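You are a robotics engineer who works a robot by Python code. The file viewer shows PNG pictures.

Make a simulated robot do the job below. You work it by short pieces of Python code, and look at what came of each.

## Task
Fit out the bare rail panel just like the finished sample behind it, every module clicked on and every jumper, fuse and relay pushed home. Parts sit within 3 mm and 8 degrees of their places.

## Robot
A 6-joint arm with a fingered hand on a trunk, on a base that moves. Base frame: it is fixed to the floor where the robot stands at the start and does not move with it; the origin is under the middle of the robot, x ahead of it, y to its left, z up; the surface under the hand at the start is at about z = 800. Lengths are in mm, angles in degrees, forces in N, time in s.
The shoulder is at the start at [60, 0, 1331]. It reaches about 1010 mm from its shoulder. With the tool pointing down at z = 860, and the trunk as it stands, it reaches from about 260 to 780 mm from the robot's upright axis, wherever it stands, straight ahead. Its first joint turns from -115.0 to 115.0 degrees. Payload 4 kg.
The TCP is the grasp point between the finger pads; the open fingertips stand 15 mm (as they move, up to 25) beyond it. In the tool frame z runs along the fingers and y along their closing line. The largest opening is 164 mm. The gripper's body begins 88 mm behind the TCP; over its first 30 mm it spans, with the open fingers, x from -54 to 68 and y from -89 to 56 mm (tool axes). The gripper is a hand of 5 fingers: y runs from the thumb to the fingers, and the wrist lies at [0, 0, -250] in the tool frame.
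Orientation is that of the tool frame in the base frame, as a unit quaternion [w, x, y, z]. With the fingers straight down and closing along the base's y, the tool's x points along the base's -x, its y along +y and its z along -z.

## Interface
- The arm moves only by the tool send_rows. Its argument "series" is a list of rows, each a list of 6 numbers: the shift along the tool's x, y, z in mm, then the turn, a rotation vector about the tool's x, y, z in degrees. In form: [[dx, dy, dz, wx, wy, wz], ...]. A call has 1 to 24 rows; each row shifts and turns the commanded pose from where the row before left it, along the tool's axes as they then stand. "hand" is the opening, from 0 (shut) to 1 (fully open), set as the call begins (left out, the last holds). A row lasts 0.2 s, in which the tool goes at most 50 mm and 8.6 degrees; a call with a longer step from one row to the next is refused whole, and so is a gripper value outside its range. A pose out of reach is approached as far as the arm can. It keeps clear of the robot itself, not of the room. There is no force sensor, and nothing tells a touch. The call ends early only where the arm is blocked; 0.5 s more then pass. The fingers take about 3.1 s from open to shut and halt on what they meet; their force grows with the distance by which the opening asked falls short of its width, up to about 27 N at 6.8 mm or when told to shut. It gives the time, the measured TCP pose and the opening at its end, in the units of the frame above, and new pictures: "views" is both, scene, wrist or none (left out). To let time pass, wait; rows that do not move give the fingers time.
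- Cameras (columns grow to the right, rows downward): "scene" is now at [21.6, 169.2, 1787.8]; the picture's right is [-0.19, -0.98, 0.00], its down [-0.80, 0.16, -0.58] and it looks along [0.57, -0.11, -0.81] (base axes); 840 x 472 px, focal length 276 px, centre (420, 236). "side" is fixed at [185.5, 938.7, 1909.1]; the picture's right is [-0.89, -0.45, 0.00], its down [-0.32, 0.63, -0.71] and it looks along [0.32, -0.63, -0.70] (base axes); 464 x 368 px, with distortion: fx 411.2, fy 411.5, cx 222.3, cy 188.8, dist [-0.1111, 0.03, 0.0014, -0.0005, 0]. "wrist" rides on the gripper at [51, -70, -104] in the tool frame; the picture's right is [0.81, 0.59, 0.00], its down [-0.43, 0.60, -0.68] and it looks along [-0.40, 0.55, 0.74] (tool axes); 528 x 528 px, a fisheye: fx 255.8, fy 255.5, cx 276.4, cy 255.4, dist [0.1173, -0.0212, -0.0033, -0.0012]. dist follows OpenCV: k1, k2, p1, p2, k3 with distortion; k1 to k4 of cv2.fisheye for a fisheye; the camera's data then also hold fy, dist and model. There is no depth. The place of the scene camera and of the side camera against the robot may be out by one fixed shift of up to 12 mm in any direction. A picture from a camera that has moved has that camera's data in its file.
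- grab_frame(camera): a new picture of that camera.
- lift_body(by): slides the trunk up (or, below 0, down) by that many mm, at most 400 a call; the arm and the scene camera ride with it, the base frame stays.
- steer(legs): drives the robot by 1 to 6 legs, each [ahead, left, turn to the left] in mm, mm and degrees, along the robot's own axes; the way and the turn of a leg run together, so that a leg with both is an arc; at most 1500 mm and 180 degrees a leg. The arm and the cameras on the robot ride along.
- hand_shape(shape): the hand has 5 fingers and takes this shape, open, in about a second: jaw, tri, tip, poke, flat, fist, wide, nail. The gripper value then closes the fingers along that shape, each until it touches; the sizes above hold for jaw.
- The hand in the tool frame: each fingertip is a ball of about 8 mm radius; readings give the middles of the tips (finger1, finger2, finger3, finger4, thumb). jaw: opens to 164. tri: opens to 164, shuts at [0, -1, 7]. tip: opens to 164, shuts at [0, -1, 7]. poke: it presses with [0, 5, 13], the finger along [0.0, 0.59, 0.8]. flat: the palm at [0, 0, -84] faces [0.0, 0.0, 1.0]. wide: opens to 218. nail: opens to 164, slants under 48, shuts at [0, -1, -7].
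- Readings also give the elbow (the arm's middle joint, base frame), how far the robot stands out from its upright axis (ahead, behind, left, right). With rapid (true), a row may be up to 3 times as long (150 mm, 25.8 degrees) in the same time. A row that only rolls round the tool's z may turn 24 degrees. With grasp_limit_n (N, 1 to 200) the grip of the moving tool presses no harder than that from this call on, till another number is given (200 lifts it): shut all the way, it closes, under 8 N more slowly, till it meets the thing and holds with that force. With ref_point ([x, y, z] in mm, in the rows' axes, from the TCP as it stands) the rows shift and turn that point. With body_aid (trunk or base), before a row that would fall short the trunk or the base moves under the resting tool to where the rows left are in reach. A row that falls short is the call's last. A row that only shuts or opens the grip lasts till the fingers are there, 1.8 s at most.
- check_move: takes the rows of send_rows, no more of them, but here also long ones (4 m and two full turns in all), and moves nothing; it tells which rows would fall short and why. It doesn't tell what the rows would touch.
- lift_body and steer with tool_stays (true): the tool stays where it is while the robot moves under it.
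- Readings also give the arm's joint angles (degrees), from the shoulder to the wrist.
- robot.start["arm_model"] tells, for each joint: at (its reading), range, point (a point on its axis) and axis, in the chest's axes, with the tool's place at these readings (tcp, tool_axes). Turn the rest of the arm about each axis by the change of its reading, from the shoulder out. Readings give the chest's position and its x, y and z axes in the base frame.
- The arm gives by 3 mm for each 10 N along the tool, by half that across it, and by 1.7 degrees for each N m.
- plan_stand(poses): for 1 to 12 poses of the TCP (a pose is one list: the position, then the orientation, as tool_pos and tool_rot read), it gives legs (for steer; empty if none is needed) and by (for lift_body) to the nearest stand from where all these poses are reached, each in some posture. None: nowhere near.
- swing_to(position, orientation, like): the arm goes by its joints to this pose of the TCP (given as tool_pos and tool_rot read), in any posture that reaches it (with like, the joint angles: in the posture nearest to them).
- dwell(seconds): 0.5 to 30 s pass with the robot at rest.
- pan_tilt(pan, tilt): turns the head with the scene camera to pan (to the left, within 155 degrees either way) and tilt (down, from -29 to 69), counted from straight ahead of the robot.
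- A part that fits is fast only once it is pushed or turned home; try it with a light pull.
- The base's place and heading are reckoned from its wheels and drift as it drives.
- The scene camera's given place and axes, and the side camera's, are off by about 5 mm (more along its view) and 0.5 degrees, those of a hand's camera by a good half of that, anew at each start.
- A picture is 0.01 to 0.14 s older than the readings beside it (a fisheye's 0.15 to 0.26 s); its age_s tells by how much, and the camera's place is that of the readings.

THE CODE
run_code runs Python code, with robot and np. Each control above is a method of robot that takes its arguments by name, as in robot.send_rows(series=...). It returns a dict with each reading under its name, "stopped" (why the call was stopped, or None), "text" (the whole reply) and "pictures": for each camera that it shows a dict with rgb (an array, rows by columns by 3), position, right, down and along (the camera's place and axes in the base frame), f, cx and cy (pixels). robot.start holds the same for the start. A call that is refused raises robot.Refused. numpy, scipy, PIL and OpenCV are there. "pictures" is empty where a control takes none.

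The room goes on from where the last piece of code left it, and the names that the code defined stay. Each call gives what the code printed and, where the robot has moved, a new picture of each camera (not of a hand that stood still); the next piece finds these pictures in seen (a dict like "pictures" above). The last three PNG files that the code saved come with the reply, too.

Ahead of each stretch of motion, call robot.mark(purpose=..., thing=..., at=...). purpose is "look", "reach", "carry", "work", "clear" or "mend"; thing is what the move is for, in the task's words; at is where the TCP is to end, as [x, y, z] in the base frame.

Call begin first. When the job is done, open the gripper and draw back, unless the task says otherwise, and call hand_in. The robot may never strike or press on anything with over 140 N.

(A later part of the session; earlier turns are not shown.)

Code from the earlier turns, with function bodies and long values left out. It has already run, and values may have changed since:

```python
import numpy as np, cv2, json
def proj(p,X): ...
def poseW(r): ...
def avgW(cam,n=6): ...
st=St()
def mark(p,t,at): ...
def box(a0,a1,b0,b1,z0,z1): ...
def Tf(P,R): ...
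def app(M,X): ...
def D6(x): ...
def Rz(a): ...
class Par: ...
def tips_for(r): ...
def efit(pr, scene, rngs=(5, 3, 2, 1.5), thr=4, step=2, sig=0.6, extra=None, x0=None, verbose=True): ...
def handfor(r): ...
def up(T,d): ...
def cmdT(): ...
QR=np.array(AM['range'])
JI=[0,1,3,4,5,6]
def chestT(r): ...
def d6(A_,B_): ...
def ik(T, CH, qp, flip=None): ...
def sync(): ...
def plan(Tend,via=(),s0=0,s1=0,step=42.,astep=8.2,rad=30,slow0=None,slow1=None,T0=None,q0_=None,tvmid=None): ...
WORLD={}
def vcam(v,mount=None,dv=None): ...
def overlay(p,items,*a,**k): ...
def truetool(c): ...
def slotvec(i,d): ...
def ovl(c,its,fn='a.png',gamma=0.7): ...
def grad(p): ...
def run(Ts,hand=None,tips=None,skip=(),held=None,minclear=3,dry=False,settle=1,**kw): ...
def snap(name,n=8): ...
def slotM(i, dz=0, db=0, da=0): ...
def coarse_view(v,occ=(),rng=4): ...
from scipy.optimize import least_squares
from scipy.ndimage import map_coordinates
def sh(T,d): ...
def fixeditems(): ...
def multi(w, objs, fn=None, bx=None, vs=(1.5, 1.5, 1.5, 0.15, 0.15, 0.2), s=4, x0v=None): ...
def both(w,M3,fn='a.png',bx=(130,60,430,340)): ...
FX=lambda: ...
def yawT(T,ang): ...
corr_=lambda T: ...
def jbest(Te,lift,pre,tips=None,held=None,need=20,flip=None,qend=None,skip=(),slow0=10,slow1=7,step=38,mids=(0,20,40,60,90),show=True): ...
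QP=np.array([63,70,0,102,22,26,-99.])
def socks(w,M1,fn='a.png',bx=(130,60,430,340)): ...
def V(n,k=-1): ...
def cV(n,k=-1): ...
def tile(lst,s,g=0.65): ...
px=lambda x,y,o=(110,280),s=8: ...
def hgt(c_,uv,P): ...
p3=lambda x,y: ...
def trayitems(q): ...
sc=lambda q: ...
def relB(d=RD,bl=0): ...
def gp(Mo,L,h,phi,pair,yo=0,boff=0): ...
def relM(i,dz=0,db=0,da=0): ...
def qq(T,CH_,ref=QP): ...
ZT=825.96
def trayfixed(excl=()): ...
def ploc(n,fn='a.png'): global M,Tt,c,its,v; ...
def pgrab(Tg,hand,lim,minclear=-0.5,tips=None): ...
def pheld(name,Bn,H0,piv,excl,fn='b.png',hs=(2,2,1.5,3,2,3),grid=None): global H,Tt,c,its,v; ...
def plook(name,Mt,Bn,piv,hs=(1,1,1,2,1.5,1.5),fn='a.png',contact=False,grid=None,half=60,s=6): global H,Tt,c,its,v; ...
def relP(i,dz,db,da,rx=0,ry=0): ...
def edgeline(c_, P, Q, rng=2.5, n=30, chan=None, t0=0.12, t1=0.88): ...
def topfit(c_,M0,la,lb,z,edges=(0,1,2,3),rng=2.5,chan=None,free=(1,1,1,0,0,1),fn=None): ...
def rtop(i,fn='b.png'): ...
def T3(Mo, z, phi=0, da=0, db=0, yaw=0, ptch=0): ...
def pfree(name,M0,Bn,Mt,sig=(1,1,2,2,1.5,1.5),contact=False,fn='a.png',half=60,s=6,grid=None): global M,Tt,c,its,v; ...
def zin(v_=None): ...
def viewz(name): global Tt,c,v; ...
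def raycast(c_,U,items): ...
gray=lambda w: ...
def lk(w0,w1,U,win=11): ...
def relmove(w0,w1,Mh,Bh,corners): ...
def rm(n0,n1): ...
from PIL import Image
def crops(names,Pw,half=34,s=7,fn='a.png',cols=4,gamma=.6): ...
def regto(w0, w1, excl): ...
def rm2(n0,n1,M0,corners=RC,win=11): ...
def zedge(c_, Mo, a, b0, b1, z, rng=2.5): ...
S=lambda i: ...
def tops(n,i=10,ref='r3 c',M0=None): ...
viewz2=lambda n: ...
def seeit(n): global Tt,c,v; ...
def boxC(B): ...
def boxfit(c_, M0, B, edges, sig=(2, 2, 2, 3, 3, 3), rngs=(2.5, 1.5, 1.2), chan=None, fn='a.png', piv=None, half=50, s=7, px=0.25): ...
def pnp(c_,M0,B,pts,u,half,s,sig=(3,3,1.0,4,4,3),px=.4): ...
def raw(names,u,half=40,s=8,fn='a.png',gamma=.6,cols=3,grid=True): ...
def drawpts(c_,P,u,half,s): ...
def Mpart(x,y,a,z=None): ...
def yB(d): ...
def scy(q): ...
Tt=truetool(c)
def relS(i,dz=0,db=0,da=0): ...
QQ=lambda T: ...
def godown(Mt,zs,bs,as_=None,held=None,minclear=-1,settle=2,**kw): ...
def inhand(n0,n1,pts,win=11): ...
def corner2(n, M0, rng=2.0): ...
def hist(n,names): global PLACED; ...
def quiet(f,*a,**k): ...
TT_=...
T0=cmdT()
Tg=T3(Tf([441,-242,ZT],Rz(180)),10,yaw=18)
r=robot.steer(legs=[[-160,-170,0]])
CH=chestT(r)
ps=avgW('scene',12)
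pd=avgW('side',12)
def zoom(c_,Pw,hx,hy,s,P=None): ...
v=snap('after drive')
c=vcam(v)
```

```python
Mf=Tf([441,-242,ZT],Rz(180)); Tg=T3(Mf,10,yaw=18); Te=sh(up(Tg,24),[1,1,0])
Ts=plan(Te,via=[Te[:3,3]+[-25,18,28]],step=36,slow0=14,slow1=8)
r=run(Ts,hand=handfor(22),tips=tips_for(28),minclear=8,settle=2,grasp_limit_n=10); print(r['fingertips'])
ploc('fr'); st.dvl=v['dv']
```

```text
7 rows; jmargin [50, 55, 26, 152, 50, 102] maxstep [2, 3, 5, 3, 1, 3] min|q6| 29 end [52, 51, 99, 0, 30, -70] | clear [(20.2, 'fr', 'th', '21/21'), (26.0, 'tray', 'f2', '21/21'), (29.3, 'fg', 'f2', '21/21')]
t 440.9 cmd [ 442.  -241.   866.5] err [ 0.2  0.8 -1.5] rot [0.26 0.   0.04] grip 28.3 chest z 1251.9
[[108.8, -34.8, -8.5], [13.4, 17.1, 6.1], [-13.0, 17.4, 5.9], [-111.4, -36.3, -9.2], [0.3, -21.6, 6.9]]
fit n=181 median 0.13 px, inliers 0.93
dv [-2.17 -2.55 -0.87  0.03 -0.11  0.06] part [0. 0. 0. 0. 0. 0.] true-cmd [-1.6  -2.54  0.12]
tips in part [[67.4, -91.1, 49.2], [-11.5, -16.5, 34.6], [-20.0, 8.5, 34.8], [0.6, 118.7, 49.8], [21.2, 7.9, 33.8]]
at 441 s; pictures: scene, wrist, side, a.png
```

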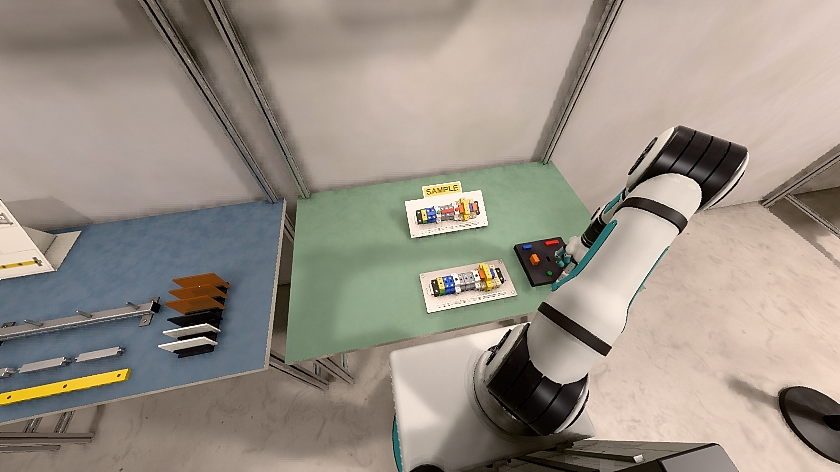

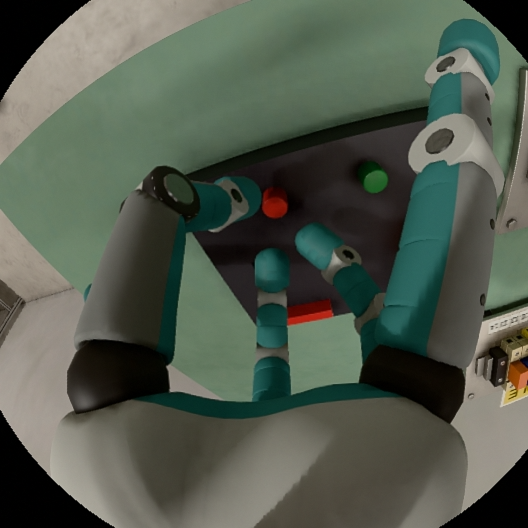

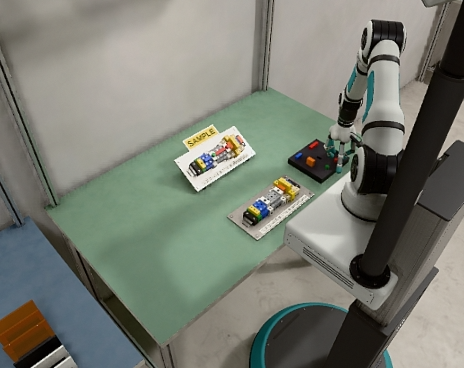

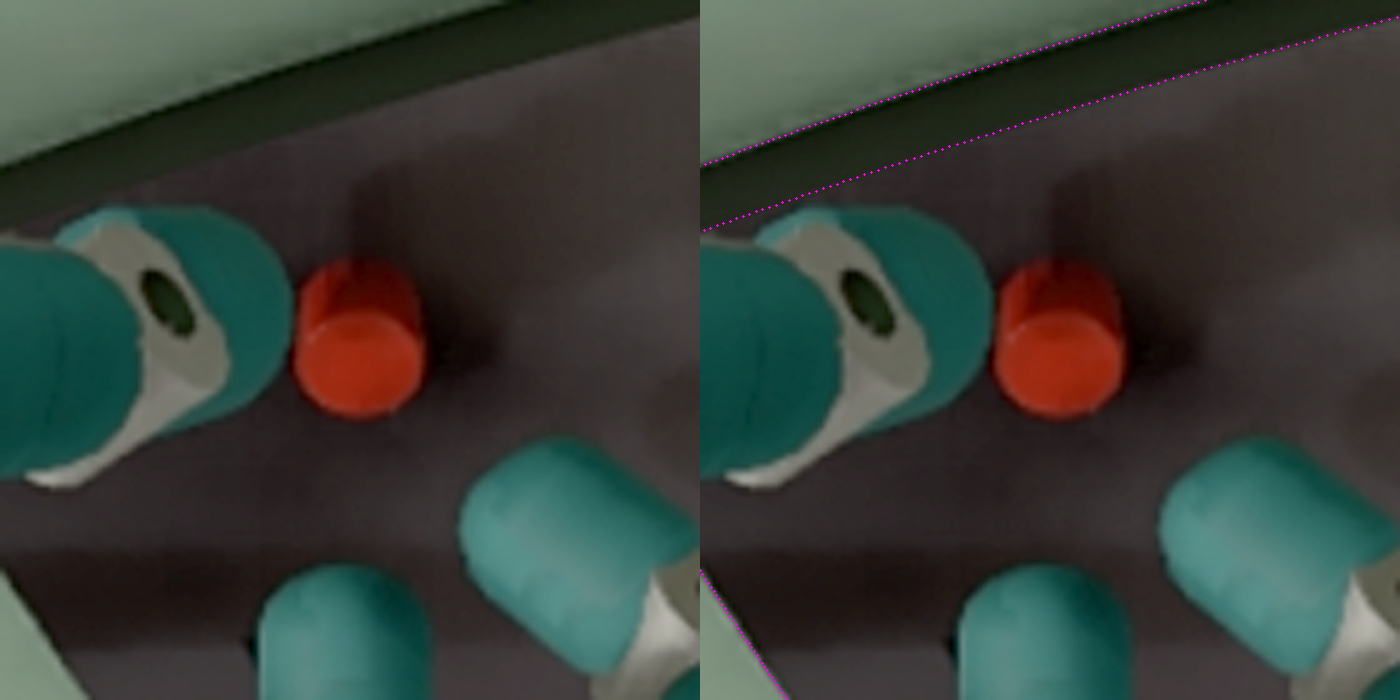

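```python
def cylpts(c_,M,feats):
    # points and tangents (part frame) of circle arcs and silhouette lines; angles counted from the side that faces the camera
    o=app(np.linalg.inv(M),[c_['position']])[0]; az=np.arctan2(o[1],o[0]); dist=np.hypot(o[0],o[1]); X=[];D=[];K=[]
    for k,f in enumerate(feats):
        if f[0]=='c':
            _,r_,z,a0,a1=f[:5]; t=az+np.radians(np.linspace(a0,a1,max(4,int(abs(a1-a0)/9)))); X.append(np.c_[r_*np.cos(t),r_*np.sin(t),np.full(len(t),z)]); D.append(np.c_[-np.sin(t),np.cos(t),0*t])
        else:
            _,r_,z0,z1,sg=f[:5]; t=az+sg*np.arccos(min(r_/dist,1)); z=np.linspace(z0,z1,8); X.append(np.c_[np.full(8,r_*np.cos(t)),np.full(8,r_*np.sin(t)),z]); D.append(np.tile([0,0,1.],(8,1)))
        K+=[k]*len(X[-1])
    return app(M,np.vstack(X)),np.vstack(D)@M[:3,:3].T,np.array(K)
def edgesnap(c_,X,D,rng,chan):
    g=c_['rgb'].astype(float); U=proj(c_,X); T=proj(c_,X+D*1e-2)-U; T/=np.linalg.norm(T,axis=1)[:,None]; N=np.c_[-T[:,1],T[:,0]]
    s=np.arange(-rng-1,rng+1.01,.1); S_=U[:,None]+N[:,None]*s[None,:,None]; pr_=np.stack([map_coordinates(g[...,k],[S_[...,1],S_[...,0]],order=3) for k in range(3)],-1)
    d=np.linalg.norm(np.gradient(pr_,axis=1),axis=2) if chan is None else np.abs(np.gradient(pr_@chan,axis=1)); d=d*(np.abs(s)<=rng+.8); o=[];w_=[]
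    for i in range(len(U)):
        j=(d[i]*(np.abs(s)<=rng)).argmax(); w=np.clip(d[i]-d[i,j]*.6,0,None)*(np.abs(s-s[j])<1.2); o.append(s@w/max(w.sum(),1e-9)); w_.append(min(1,d[i,j]*10/6))
    return U+N*np.array(o)[:,None],N,np.array(w_)
def cylfit(scene,x0,sig,rngs=(3,2,1.2),chan=None,fn='a.png',half=28,s=10,mean=None):
    # scene(x) -> list of (camera, M, feats)
    x=np.array(x0,float); sig=np.array(sig,float); mean=x.copy() if mean is None else np.array(mean,float)
    for rg in rngs:
        E_=[edgesnap(c_,*cylpts(c_,M_,F_)[:2],rg,chan) for c_,M_,F_ in scene(x)]
        def f(y): return np.concatenate([((proj(c_,cylpts(c_,M_,F_)[0])-U)*N).sum(1)*w/.5 for (c_,M_,F_),(U,N,w) in zip(scene(y),E_)]+[(y-mean)/sig])
        s_=least_squares(f,x,loss='soft_l1',f_scale=.5); x=s_.x
    print('fit',x.round(2),'res px %.2f'%(np.median(np.abs(s_.fun[:-len(x)]))*.5)); ims=[]
    for (c_,M_,F_),(U,N,w) in zip(scene(x),E_):
        P=proj(c_,cylpts(c_,M_,F_)[0]); u=((P.min(0)+P.max(0))/2).round(); A=cv2.warpAffine(np.asarray(c_['rgb'],np.float32),np.array([[1/s,0,u[0]-half],[0,1/s,u[1]-half]]),(2*half*s,2*half*s),flags=cv2.INTER_CUBIC|cv2.WARP_INVERSE_MAP); a=(255*np.clip(A/255,0,1)**.65).astype(np.uint8)
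        for p in ((U-u+half)*s).round().astype(int): cv2.circle(a,tuple(map(int,p)),2,(0,255,255),-1)
        for p in ((P-u+half)*s).round().astype(int): cv2.circle(a,tuple(map(int,p)),1,(255,0,255),-1)
        ims.append(a)
    if fn: Image.fromarray(np.hstack(ims)).save(fn)
    return x
capF=lambda r_,h,z0=0,base=True:[('c',r_,h,-170,170)]+([('c',r_,z0,-75,75),('s',r_,z0+2,h-3,1),('s',r_,z0+2,h-3,-1)] if base else [])
cs=[cV(n) for n in('fr hover','r2 hover','r2 gripped')]
x=cylfit(lambda x:[(cs[0],Tf([441+x[0],-242+x[1],ZT],np.eye(3)),capF(x[4],x[5],x[6]))]+[(c_,Tf([441.3+x[2]+x[7]*(j==0),-182+x[3]+x[8]*(j==0),ZT],np.eye(3)),capF(x[4],x[5],x[6],j==0)) for j,c_ in enumerate(cs)],[0,0,0,0,7.15,12,0,0,0],[2,2,2,2,1,3,1,.4,.4],half=22,s=10)
```

```text
fit [-0.56  0.91 -0.26  0.38  7.17 13.64 -0.02 -0.08  1.07] res px 0.20
at 441 s; pictures: a.png
```

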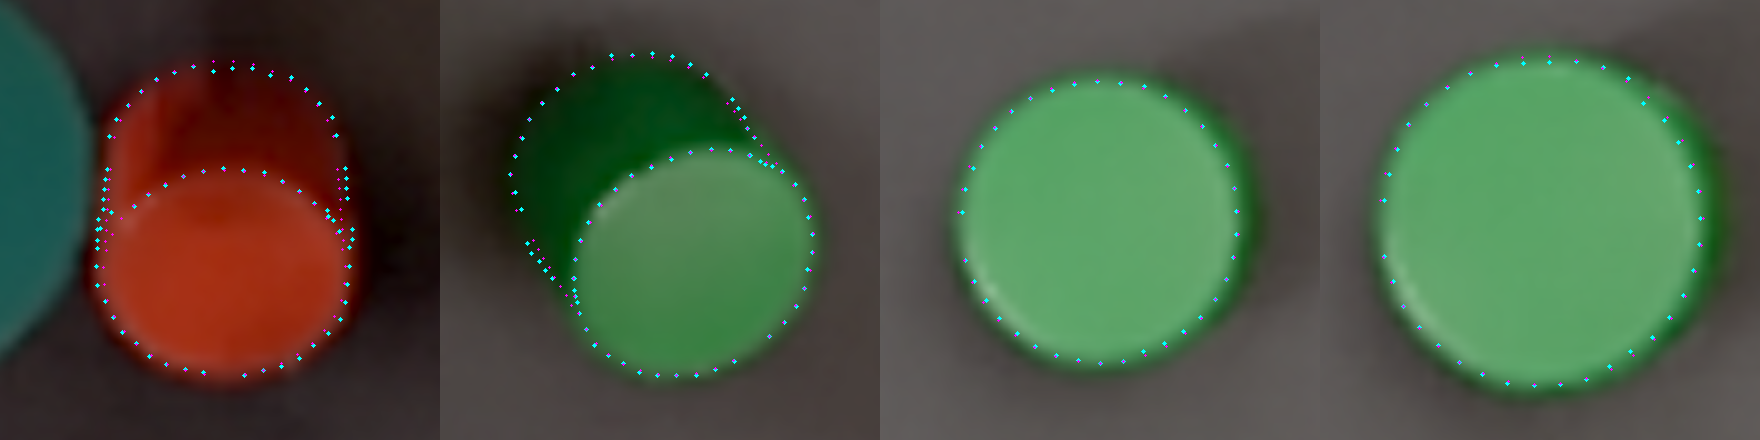

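```python
Mf=Tf([441+x[0],-242+x[1],ZT],Rz(180)); WORLD['fg']=(Tf([441.3+x[2],-182+x[3]+.3,ZT],Rz(180)),[box(-7.3,7.3,-7.3,7.3,0,13.6)]); WORLD.pop('fr')
Tg=T3(Mf,10.2,yaw=18); hf=handfor(15.3-3); pgrab(Tg,hf,4); H=np.linalg.inv(Tg)@Mf
v=snap('fr gripped'); print(v['tips'].round(1).tolist()); raw(['fr hover','fr gripped'],np.array([278,222]),half=50,s=6)
```

```text
to grasp [ 2.3  0.8 23.9  0.1 -0.   0.1]
3 rows; jmargin [60, 70, 48, 164, 52, 102] maxstep [0, 1, 0, 0, 1, 1] min|q6| 28 end [52, 54, 98, 0, 28, -70] | clear [(1.7, 'tray', 'th', '9/9'), (20.6, 'fg', 'f2', '9/9'), (27.2, 'table', 'th', '9/9')]
t 441.9 cmd [ 442.  -238.6  842.5] err [-0.2  0.9 -0.2] rot [ 0.31 -0.03 -0.06] grip 28.3 chest z 1251.9
grip 13.0 [[107.5, -35.9, -5.0], [8.3, 12.0, 7.5], [-8.3, 11.8, 5.7], [-104.4, -34.4, -4.4], [0.1, -13.3, 6.4]]
[[107.5, -35.9, -5.0], [8.3, 12.0, 7.5], [-8.3, 11.8, 5.7], [-104.4, -34.4, -4.4], [0.1, -13.3, 6.4]]
at 444 s; pictures: scene, wrist, side, a.png
```

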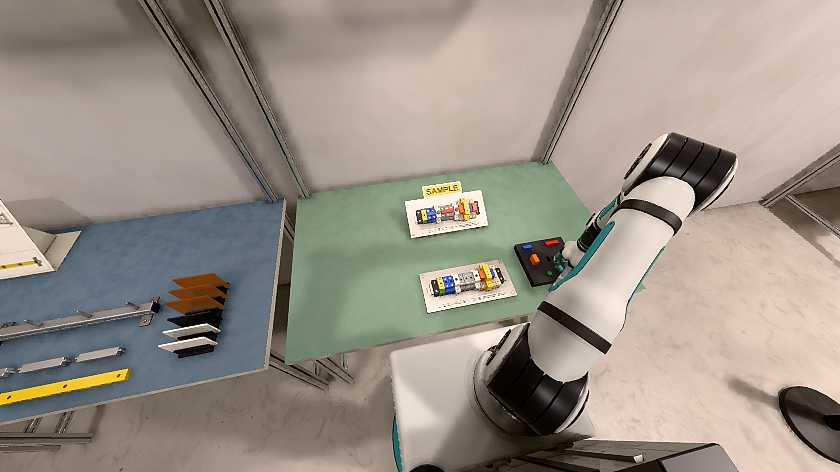

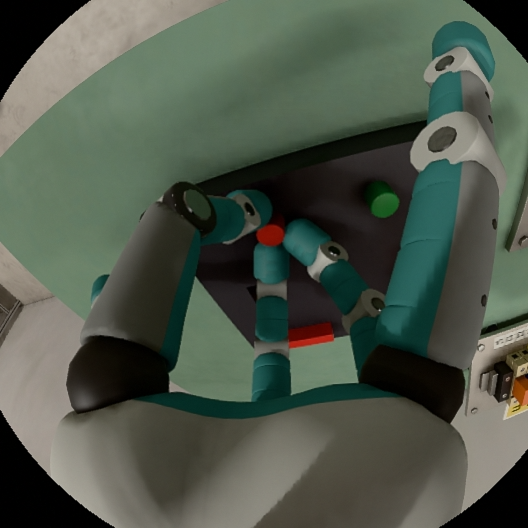

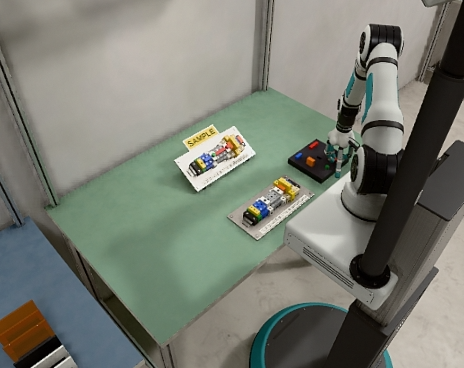

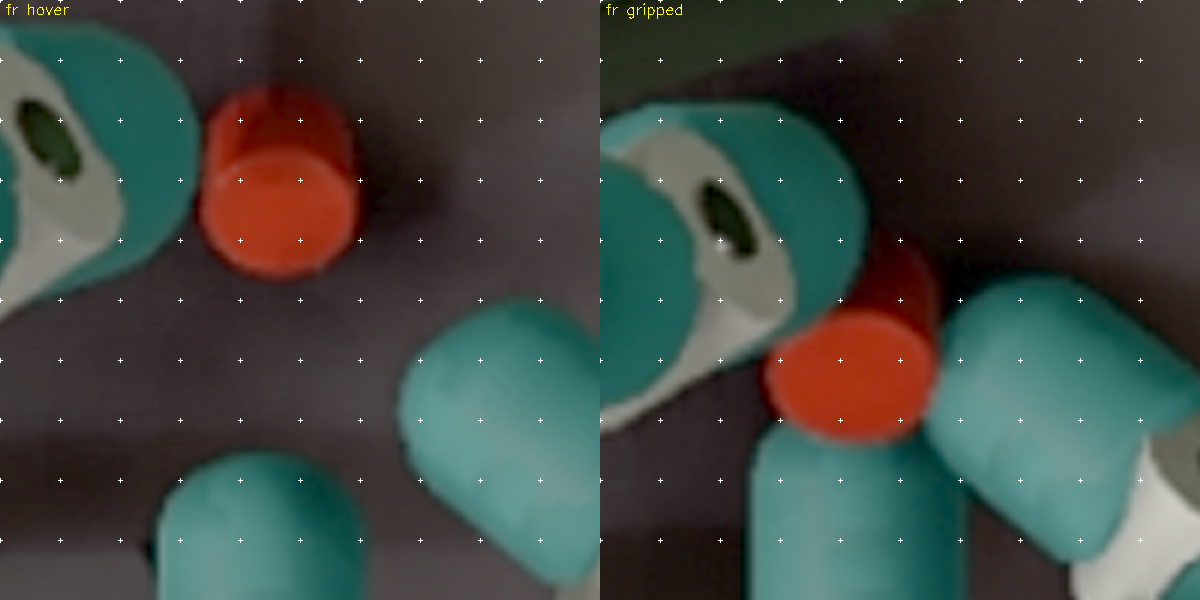

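```python
T0=cmdT(); mark('carry','red fuse',T3(slotM(9),63.5,yaw=18)[:3,3])
r=run([up(T0,5),up(T0,14),up(T0,26),up(T0,36)],minclear=0,settle=2); print(r['fingertips'])
v=snap('fr lifted',12); raw(['fr gripped','fr lifted'],np.array([278,212]),half=40,s=9)
```

```text
4 rows; jmargin [60, 67, 47, 164, 50, 102] maxstep [0, 2, 1, 1, 1, 1] min|q6| 28 end [52, 49, 100, 0, 31, -70] | clear [(2.7, 'tray', 'f2', '1/12'), (23.4, 'fg', 'f2', '1/12'), (28.3, 'table', 'f2', '1/12')]
t 445.1 cmd [ 442.  -238.6  878.5] err [-0.8 -0.2 -1.8] rot [ 0.31 -0.03 -0.06] grip 13.0 chest z 1251.9
[[106.4, -34.4, -5.2], [8.3, 12.0, 7.5], [-8.3, 11.8, 5.7], [-102.1, -32.9, -2.7], [0.1, -13.3, 6.4]]
at 445 s; pictures: scene, wrist, side, a.png
```

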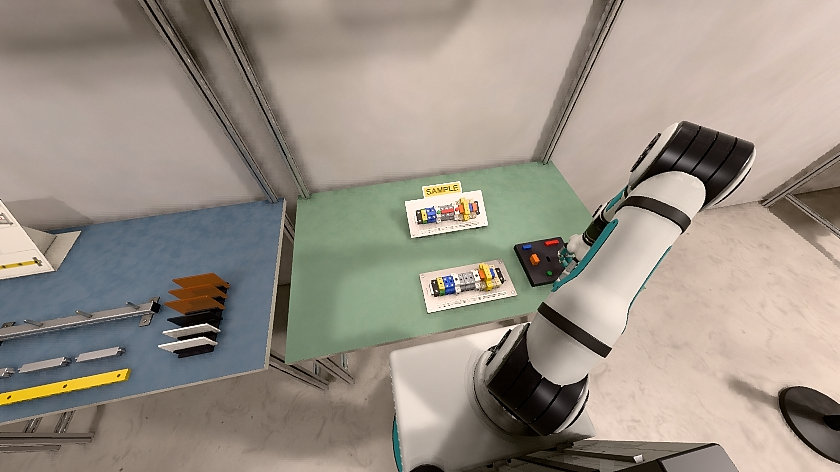

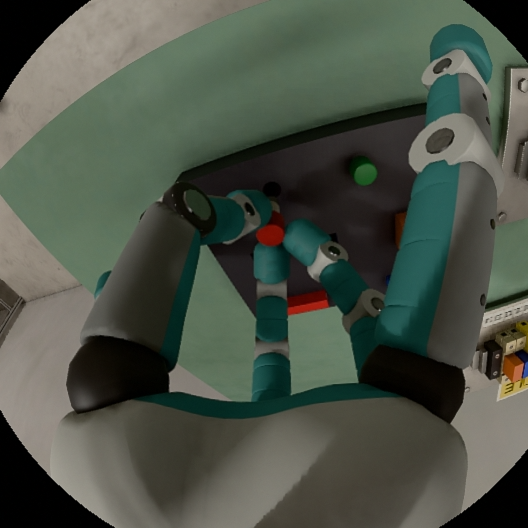

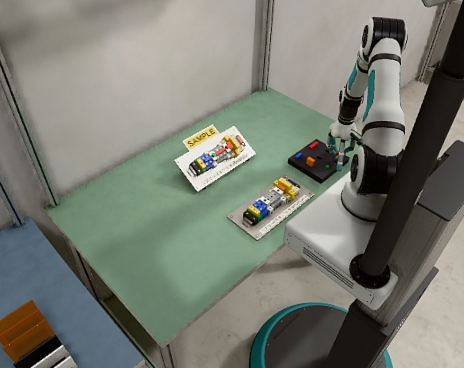

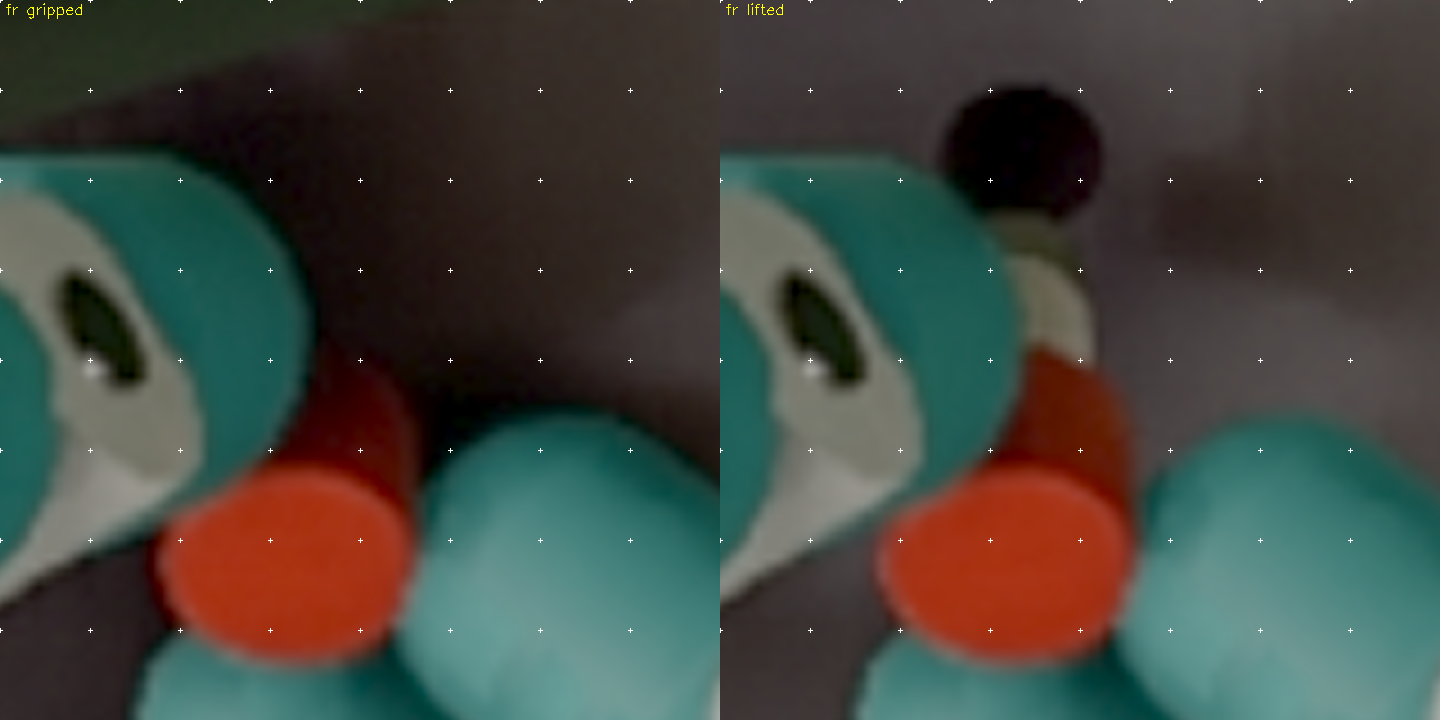

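```python
def trayview(w):
    vcam(w); grad(w); pr=Par(); pr.add('v',st.dvl,(1.5,1.5,1.5,.15,.15,.2))
    q=efit(pr,lambda q:[(vcam(w,dv=q['v']),trayfixed(),[])],(3,2,1.5),thr=2.5,step=1.5,x0=st.dvl); w['dv']=q['v']; return vcam(w,dv=q['v'])
cg=trayview(V('fr gripped')); cl_=trayview(V('fr lifted')); print((truetool(cg)[:3,3]-V('fr gripped')['Tc'][:3,3]).round(2),(truetool(cl_)[:3,3]-st.P).round(2))
# tray hole
xh=cylfit(lambda x:[(cl_,Mf@Tf([x[0],x[1],0],np.eye(3)),[('c',x[2],0,-60,120)])],[0,0,6],[2,2,1],fn='b.png',half=22)
H0=np.linalg.inv(truetool(cg))@Mf; o_=Tf([0,0,13.6],np.eye(3)); oi_=np.linalg.inv(o_)
FM=lambda c_,H0,x:truetool(c_)@H0@o_@D6(np.r_[x[:5],0])@oi_
def fuseF(rb,L1,L2,sg=1): 
    A=lambda a,b:(a,b) if sg>0 else (-b,-a)
    return [('c',7.17,13.64,*A(0,250)),('c',7.17,0,*A(10,75)),('s',7.17,2,10,sg),('s',rb,-L1+1,-7,sg),('c',rb,-L1,*A(0,70)),('c',rb,-L2,*A(-15,60))]
xf=cylfit(lambda x:[(cl_,FM(cl_,H0,x),fuseF(x[5],x[6],x[7]))],[0,0,0,0,0,5,15,21],[2,2,.7,3,3,1,4,4],half=32,s=12,rngs=(3.5,2.5,1.5,1.2))
```

```text
fit n=145 median 0.11 px, inliers 0.99
fit n=205 median 0.13 px, inliers 0.95
[-2.26 -2.41 -0.02] [-2.23 -3.17 -0.35]
fit [-0.26  0.47  6.28] res px 0.05
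fit [-0.85  0.64 -0.11 -4.57  0.   10.58  4.17  9.2 ] res px 0.28
at 445 s; pictures: b.png, a.png
```

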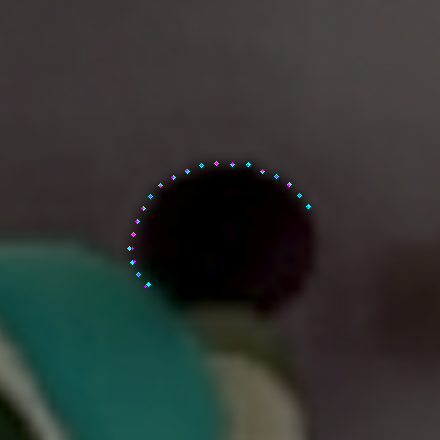

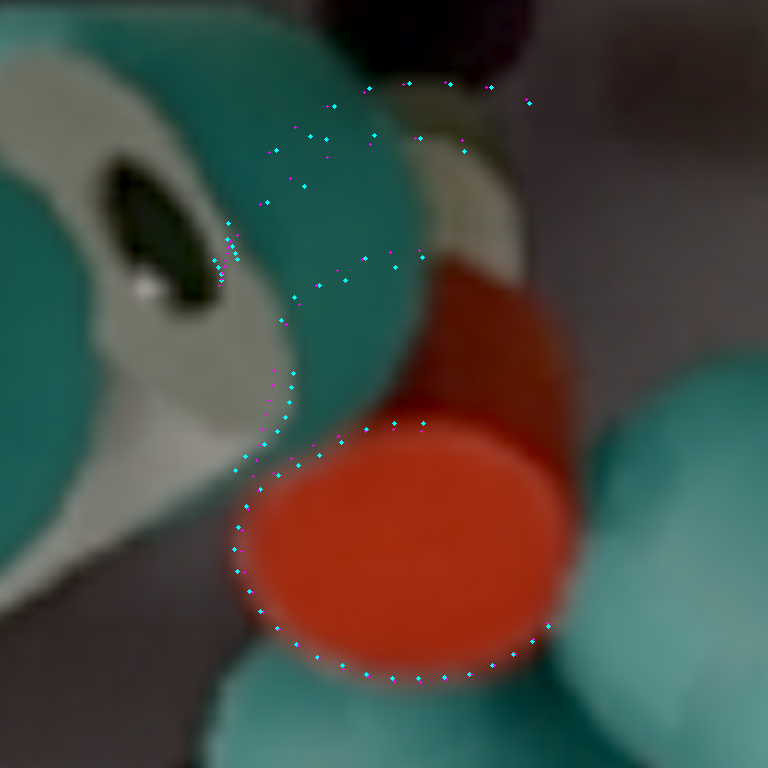

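```python
def fuseF(rb,L1,L2,sg=-1): 
    A=lambda a,b:(a,b) if sg>0 else (-b,-a)
    return [('c',7.17,13.64,*A(-15,265)),('c',7.17,0,*A(15,75)),('s',7.17,1,9,sg),('s',rb,-L1+1,-L1+5,sg),('c',rb,-L1,*A(5,70)),('c',rb,-L2,*A(-15,35))]
for L1,L2 in((12,19),(15,22)):
    xf=cylfit(lambda x:[(cl_,FM(cl_,H0,x),fuseF(x[5],x[6],x[7]))],[-.8,.6,0,0,0,5,L1,L2],[2,2,.7,3,3,1,4,4],half=32,s=12,rngs=(3.5,2.5,1.5,1.2))
Hf=np.linalg.inv(truetool(cl_))@FM(cl_,H0,xf); Mh_=Mf@Tf([xh[0],xh[1],0],np.eye(3))
print('at grip, vs tray hole: top',app(np.linalg.inv(Mh_)@truetool(cg)@Hf,[0,0,13.64]).round(2),'tip',app(np.linalg.inv(Mh_)@truetool(cg)@Hf,[0,0,-xf[7]]).round(2))
```

```text
fit [-0.52  0.1   0.25  0.03  0.13  5.08 13.28 13.63] res px 0.15
fit [-0.59  0.14  0.13 -0.21  0.53  4.95 13.68 19.89] res px 0.15
at grip, vs tray hole: top [-0.33 -0.33 13.77] tip [ -0.64  -0.46 -19.75]
at 445 s; pictures: a.png
```

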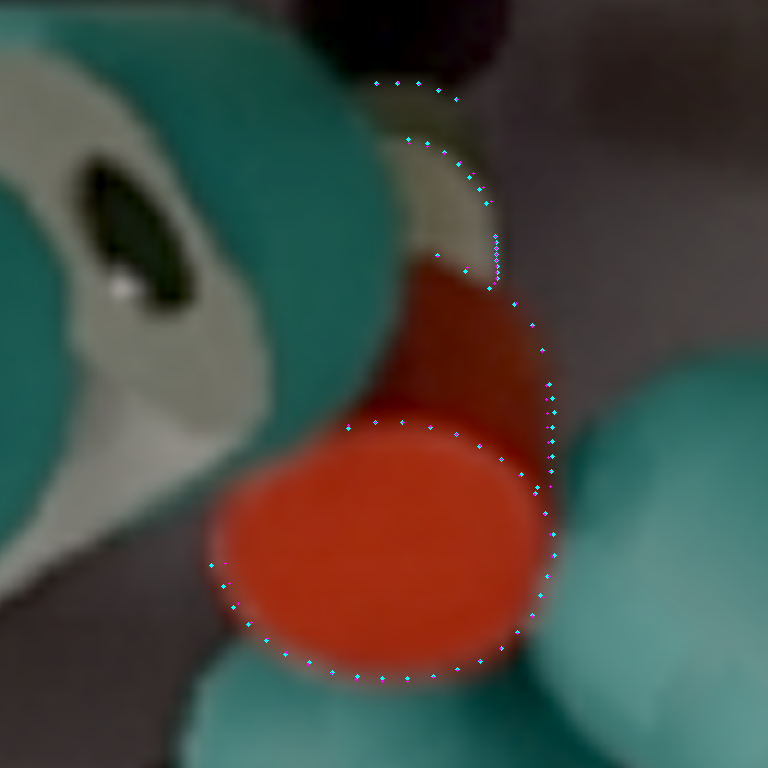

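```python
c_=cV('r3 e'); xs=cylfit(lambda x:[(c_,S(9)@Tf([0,x[0],x[1]],np.eye(3)),[('c',7.17,53+x[2],-170,170),('c',7.17,53,-70,70)])],[0,0,12],[2,1,4],fn='b.png',half=20,s=10)
H=Hf; Hi=np.linalg.inv(H); Bf=[box(-7.2,7.2,-7.2,7.2,0,13.6),box(-5,5,-5,5,-20,0)]
fusM=lambda i,dz=0,db=0,da=0:slotM(i,dz=53+dz,db={9:-.2,5:-.1}[i]+db,da=da)
# keep the hand's yaw as planned; the fuse itself may have any yaw
Te=sh(fusM(9,dz=27)@Hi,[2.3,2.0,0]); print(d6(T3(slotM(9),53+27+10.2,yaw=18),Te).round(1))
Ts,cl=jbest(Te,(0,8,28),(0,-3,27),held=(H,Bf),need=12,slow0=14)
r=run(Ts,held=(H,Bf),minclear=3,settle=2); print(r['fingertips'])
def seeit(n,occ=(),rng=4):
    global v,c,Tt
    v=snap(n,8); v['contact']=True; c=vcam(v); dv0=coarse_view(v,list(occ),rng); pr=Par(); pr.add('v',np.zeros(6),(2.5,2.5,1.5,.15,.15,.25))
    q=efit(pr,lambda q:[(vcam(v,dv=q['v']),fixeditems(),list(occ))],(2.5,2,1.5),thr=2.5,step=2,x0=dv0,verbose=False); v['dv']=q['v']; c=vcam(v,dv=q['v']); Tt=truetool(c)
    print(n,'true-cmd',(Tt[:3,3]-st.P).round(1),'reading',(v['Tt'][:3,3]-st.P).round(1),'dv',q['v'].round(2),'mad %.2f'%q['_mad'])
seeit('fr over',rng=6); ovl(c,fixeditems()+[(Tt@H,Bf)],'a.png'); print('fuse vs place',d6(fusM(9),Tt@H).round(2))
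```

```text
fit [-0.34  0.31 12.87] res px 0.11
[ 2.   1.8  0.3  0.5 -0.1 -0. ]
0 12 [(12.0, 'y', 'held', '59/61'), (24.6, 'r1', 'held', '10/61')]
12 rows; jmargin [61, 47, 15, 163, 49, 103] maxstep [4, 3, 4, 1, 2, 4] min|q6| 17 end [15, 32, 132, -1, 17, -32] | clear [(7.0, 'w1', 'held', '36/36'), (8.9, 'r3', 'held', '36/36'), (11.1, 'y', 'held', '29/36')]
t 448.6 cmd [473.5  86.4 906.7] err [ 0.7 -0.5  0.7] rot [-0.05  0.06  0.32] grip 13.0 chest z 1252.0
[[106.4, -34.4, -5.2], [9.3, 11.6, 7.0], [-8.3, 11.8, 5.7], [-102.1, -32.9, -2.7], [-0.3, -13.4, 6.0]]
fr over true-cmd [-2.2 -0.7  1.1] reading [ 0.7 -0.5  0.7] dv [ 0.54 -2.02 -0.81 -0.15 -0.15 -0.17] mad 0.30
fuse vs place [-0.16 -1.24 28.11  0.19  0.06  0.42]
at 449 s; pictures: scene, wrist, side, b.png
```

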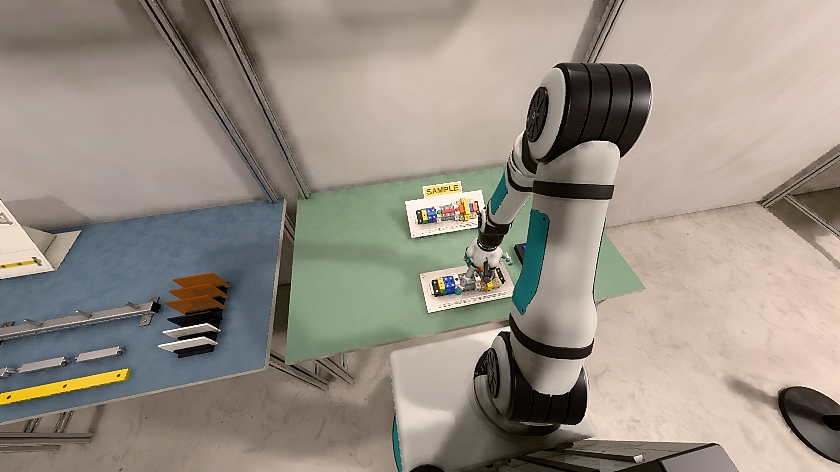

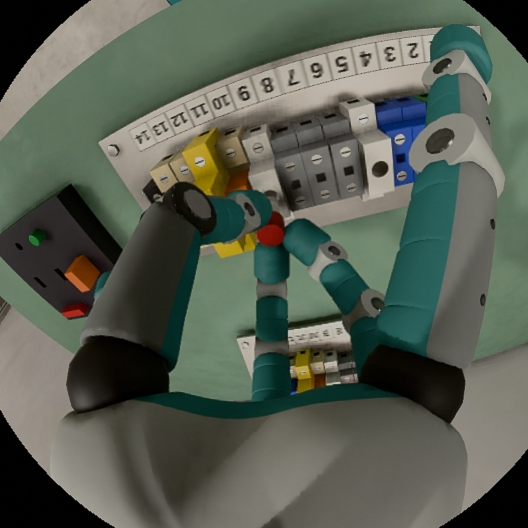

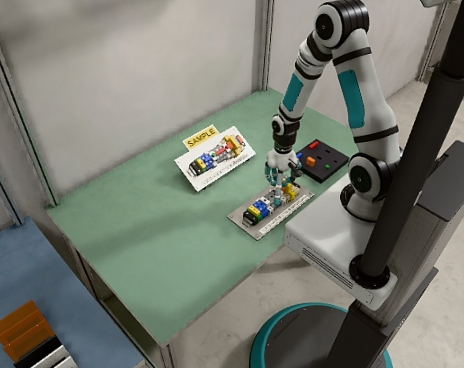

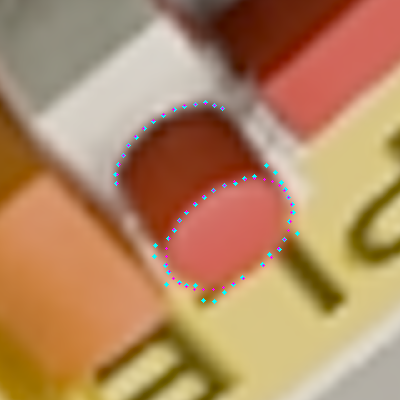

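```python
r=godown(fusM(9),[24.5,22],[0,0.1],held=(H,Bf),minclear=0); seeit('fr low',occ=[(Tt@H,Bf)]); print('fuse vs place',d6(fusM(9),Tt@H).round(2))
raw(['fr lifted','fr over','fr low'],np.array([274,208]),half=32,s=10,gamma=.7)
```

```text
2 rows; jmargin [97, 51, 16, 163, 64, 140] maxstep [0, 1, 0, 1, 1, 0] min|q6| 16 end [15, 33, 131, -1, 16, -32] | clear [(0.9, 'w1', 'held', '6/6'), (6.8, 'r3', 'held', '6/6'), (9.0, 'g3', 'held', '6/6')]
t 449.7 cmd [473.3  85.  900.6] err [ 0.8  0.6 -0.1] rot [0.11 0.2  0.26] grip 13.0 chest z 1252.0
fr low true-cmd [-2.1 -2.   0.4] reading [ 0.8  0.6 -0.1] dv [-1.16 -3.25 -0.16 -0.19 -0.06 -0.08] mad 0.25
fuse vs place [-0.07  1.26 21.3  -0.3   0.03 -0.07]
at 450 s; pictures: scene, wrist, side, a.png
```

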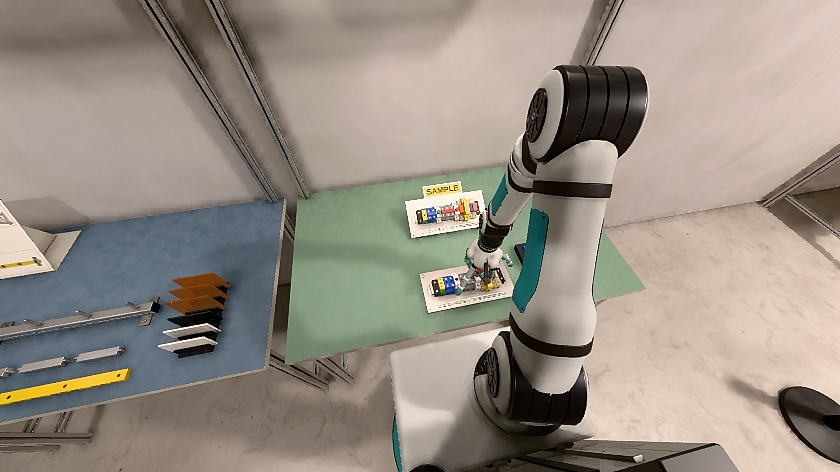

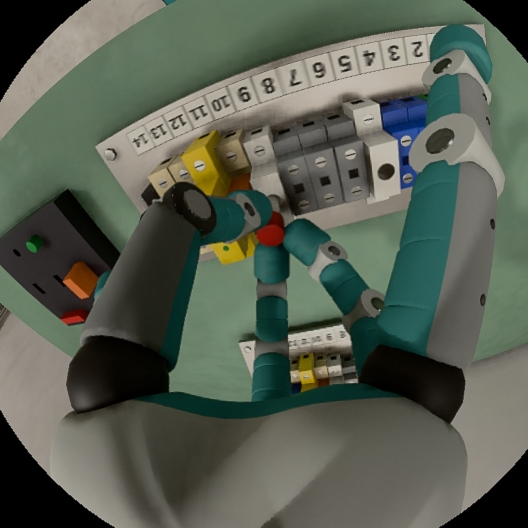

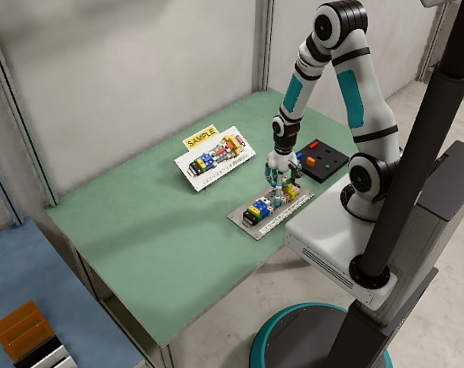

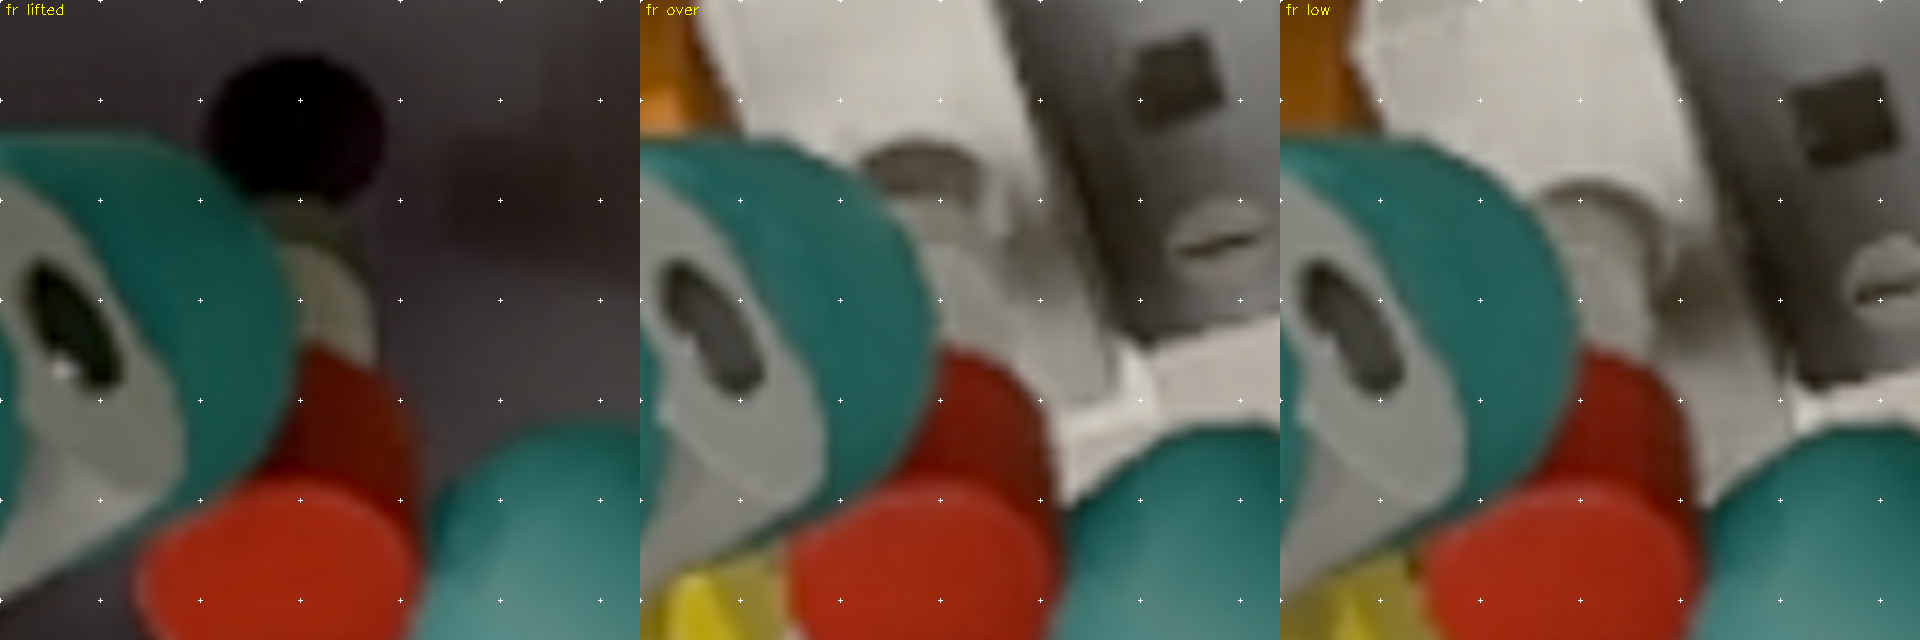

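```python
def holeoff(i,n,arc=(-75,35),fn='b.png',r0=5.5):
    c_=cV(n); x=cylfit(lambda x:[(c_,fusM(i,da=x[0],db=x[1]),[('c',x[2],0,*arc)])],[0,0,r0],[1.5,1.5,.08],rngs=(1.5,1.2,1),half=18,s=14,fn=fn); return x
x1=holeoff(9,'fr over',(-70,45),fn='a.png'); x2=holeoff(9,'fr low',(-65,35)); print('tip vs place',app(np.linalg.inv(fusM(9))@Tt@H,[0,0,-20]).round(2))
for n in('r3 free 4','y set','r3 before','y low'): holeoff(9,n,(-175,175),fn=None)
x5=[holeoff(5,n,(-175,175),fn=None) for n in('fr over','fr low','r3 before')]
```

```text
fit [-0.47  0.16  5.49] res px 0.14
fit [-0.23  0.3   5.5 ] res px 0.08
tip vs place [-0.08  1.15  1.3 ]
fit [-0.24  0.03  5.52] res px 0.09
fit [-0.2   0.16  5.53] res px 0.10
fit [-0.39 -0.33  5.61] res px 0.11
fit [-0.2   0.25  5.56] res px 0.10
fit [-0.51 -0.5   5.48] res px 0.10
fit [-0.44 -0.03  5.48] res px 0.05
fit [-0.45 -0.85  5.52] res px 0.06
at 450 s; pictures: a.png, b.png
```

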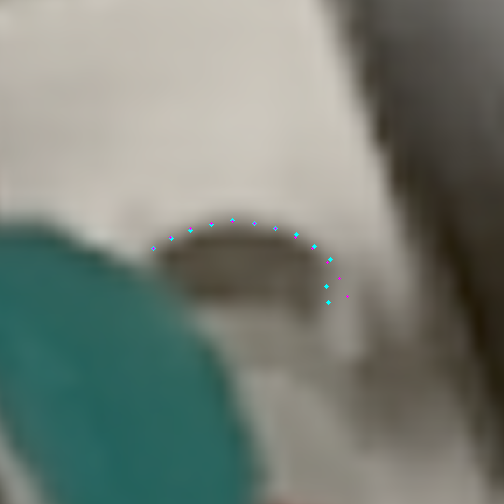

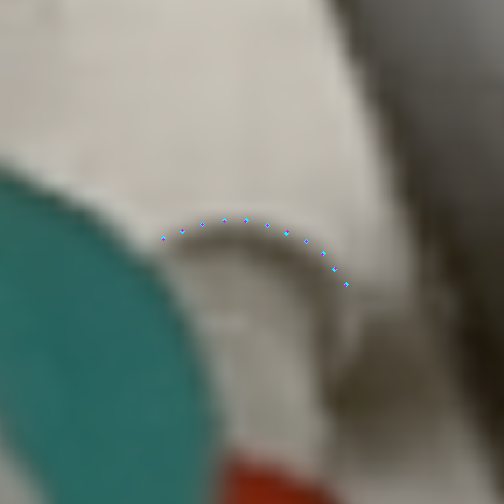

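```python
mark('work','red fuse',st.P+[0,0,-22]); T0=cmdT(); e=slotvec(9,[-0.1,-0.8,0])
r=run([sh(T0,e),sh(T0,e+[0,0,-1.5]),sh(T0,e+[0,0,-3]),sh(T0,e+[0,0,-4.5])],minclear=-3,settle=2); print(r['fingertips'])
seeit('fr in',occ=[(Tt@H,Bf)]); print('tip vs place',app(np.linalg.inv(fusM(9))@Tt@H,[0,0,-20]).round(2))
raw(['fr low','fr in'],np.array([274,216]),half=32,s=10,gamma=.7)
```

```text
4 rows; jmargin [97, 51, 16, 163, 65, 140] maxstep [0, 0, 0, 1, 0, 1] min|q6| 16 end [15, 34, 131, -1, 16, -32] | clear [(17.0, 'r3', 'f3', '12/12'), (18.2, 'w1', 'f2', '12/12'), (18.4, 'y', 'f3', '12/12')]
t 450.9 cmd [473.4  85.8 896.1] err [-0.2 -0.   0.9] rot [0.16 0.05 0.26] grip 13.0 chest z 1252.0
[[106.4, -34.4, -5.2], [9.3, 11.6, 7.0], [-8.3, 11.8, 5.7], [-102.1, -32.9, -2.7], [-0.3, -13.4, 6.0]]
fr in true-cmd [-2.6 -2.5  0.8] reading [-0.2 -0.   0.9] dv [-0.87 -2.77  0.17 -0.16 -0.02 -0.15] mad 0.27
tip vs place [ 0.28  0.86 -2.83]
at 451 s; pictures: scene, wrist, side, a.png
```

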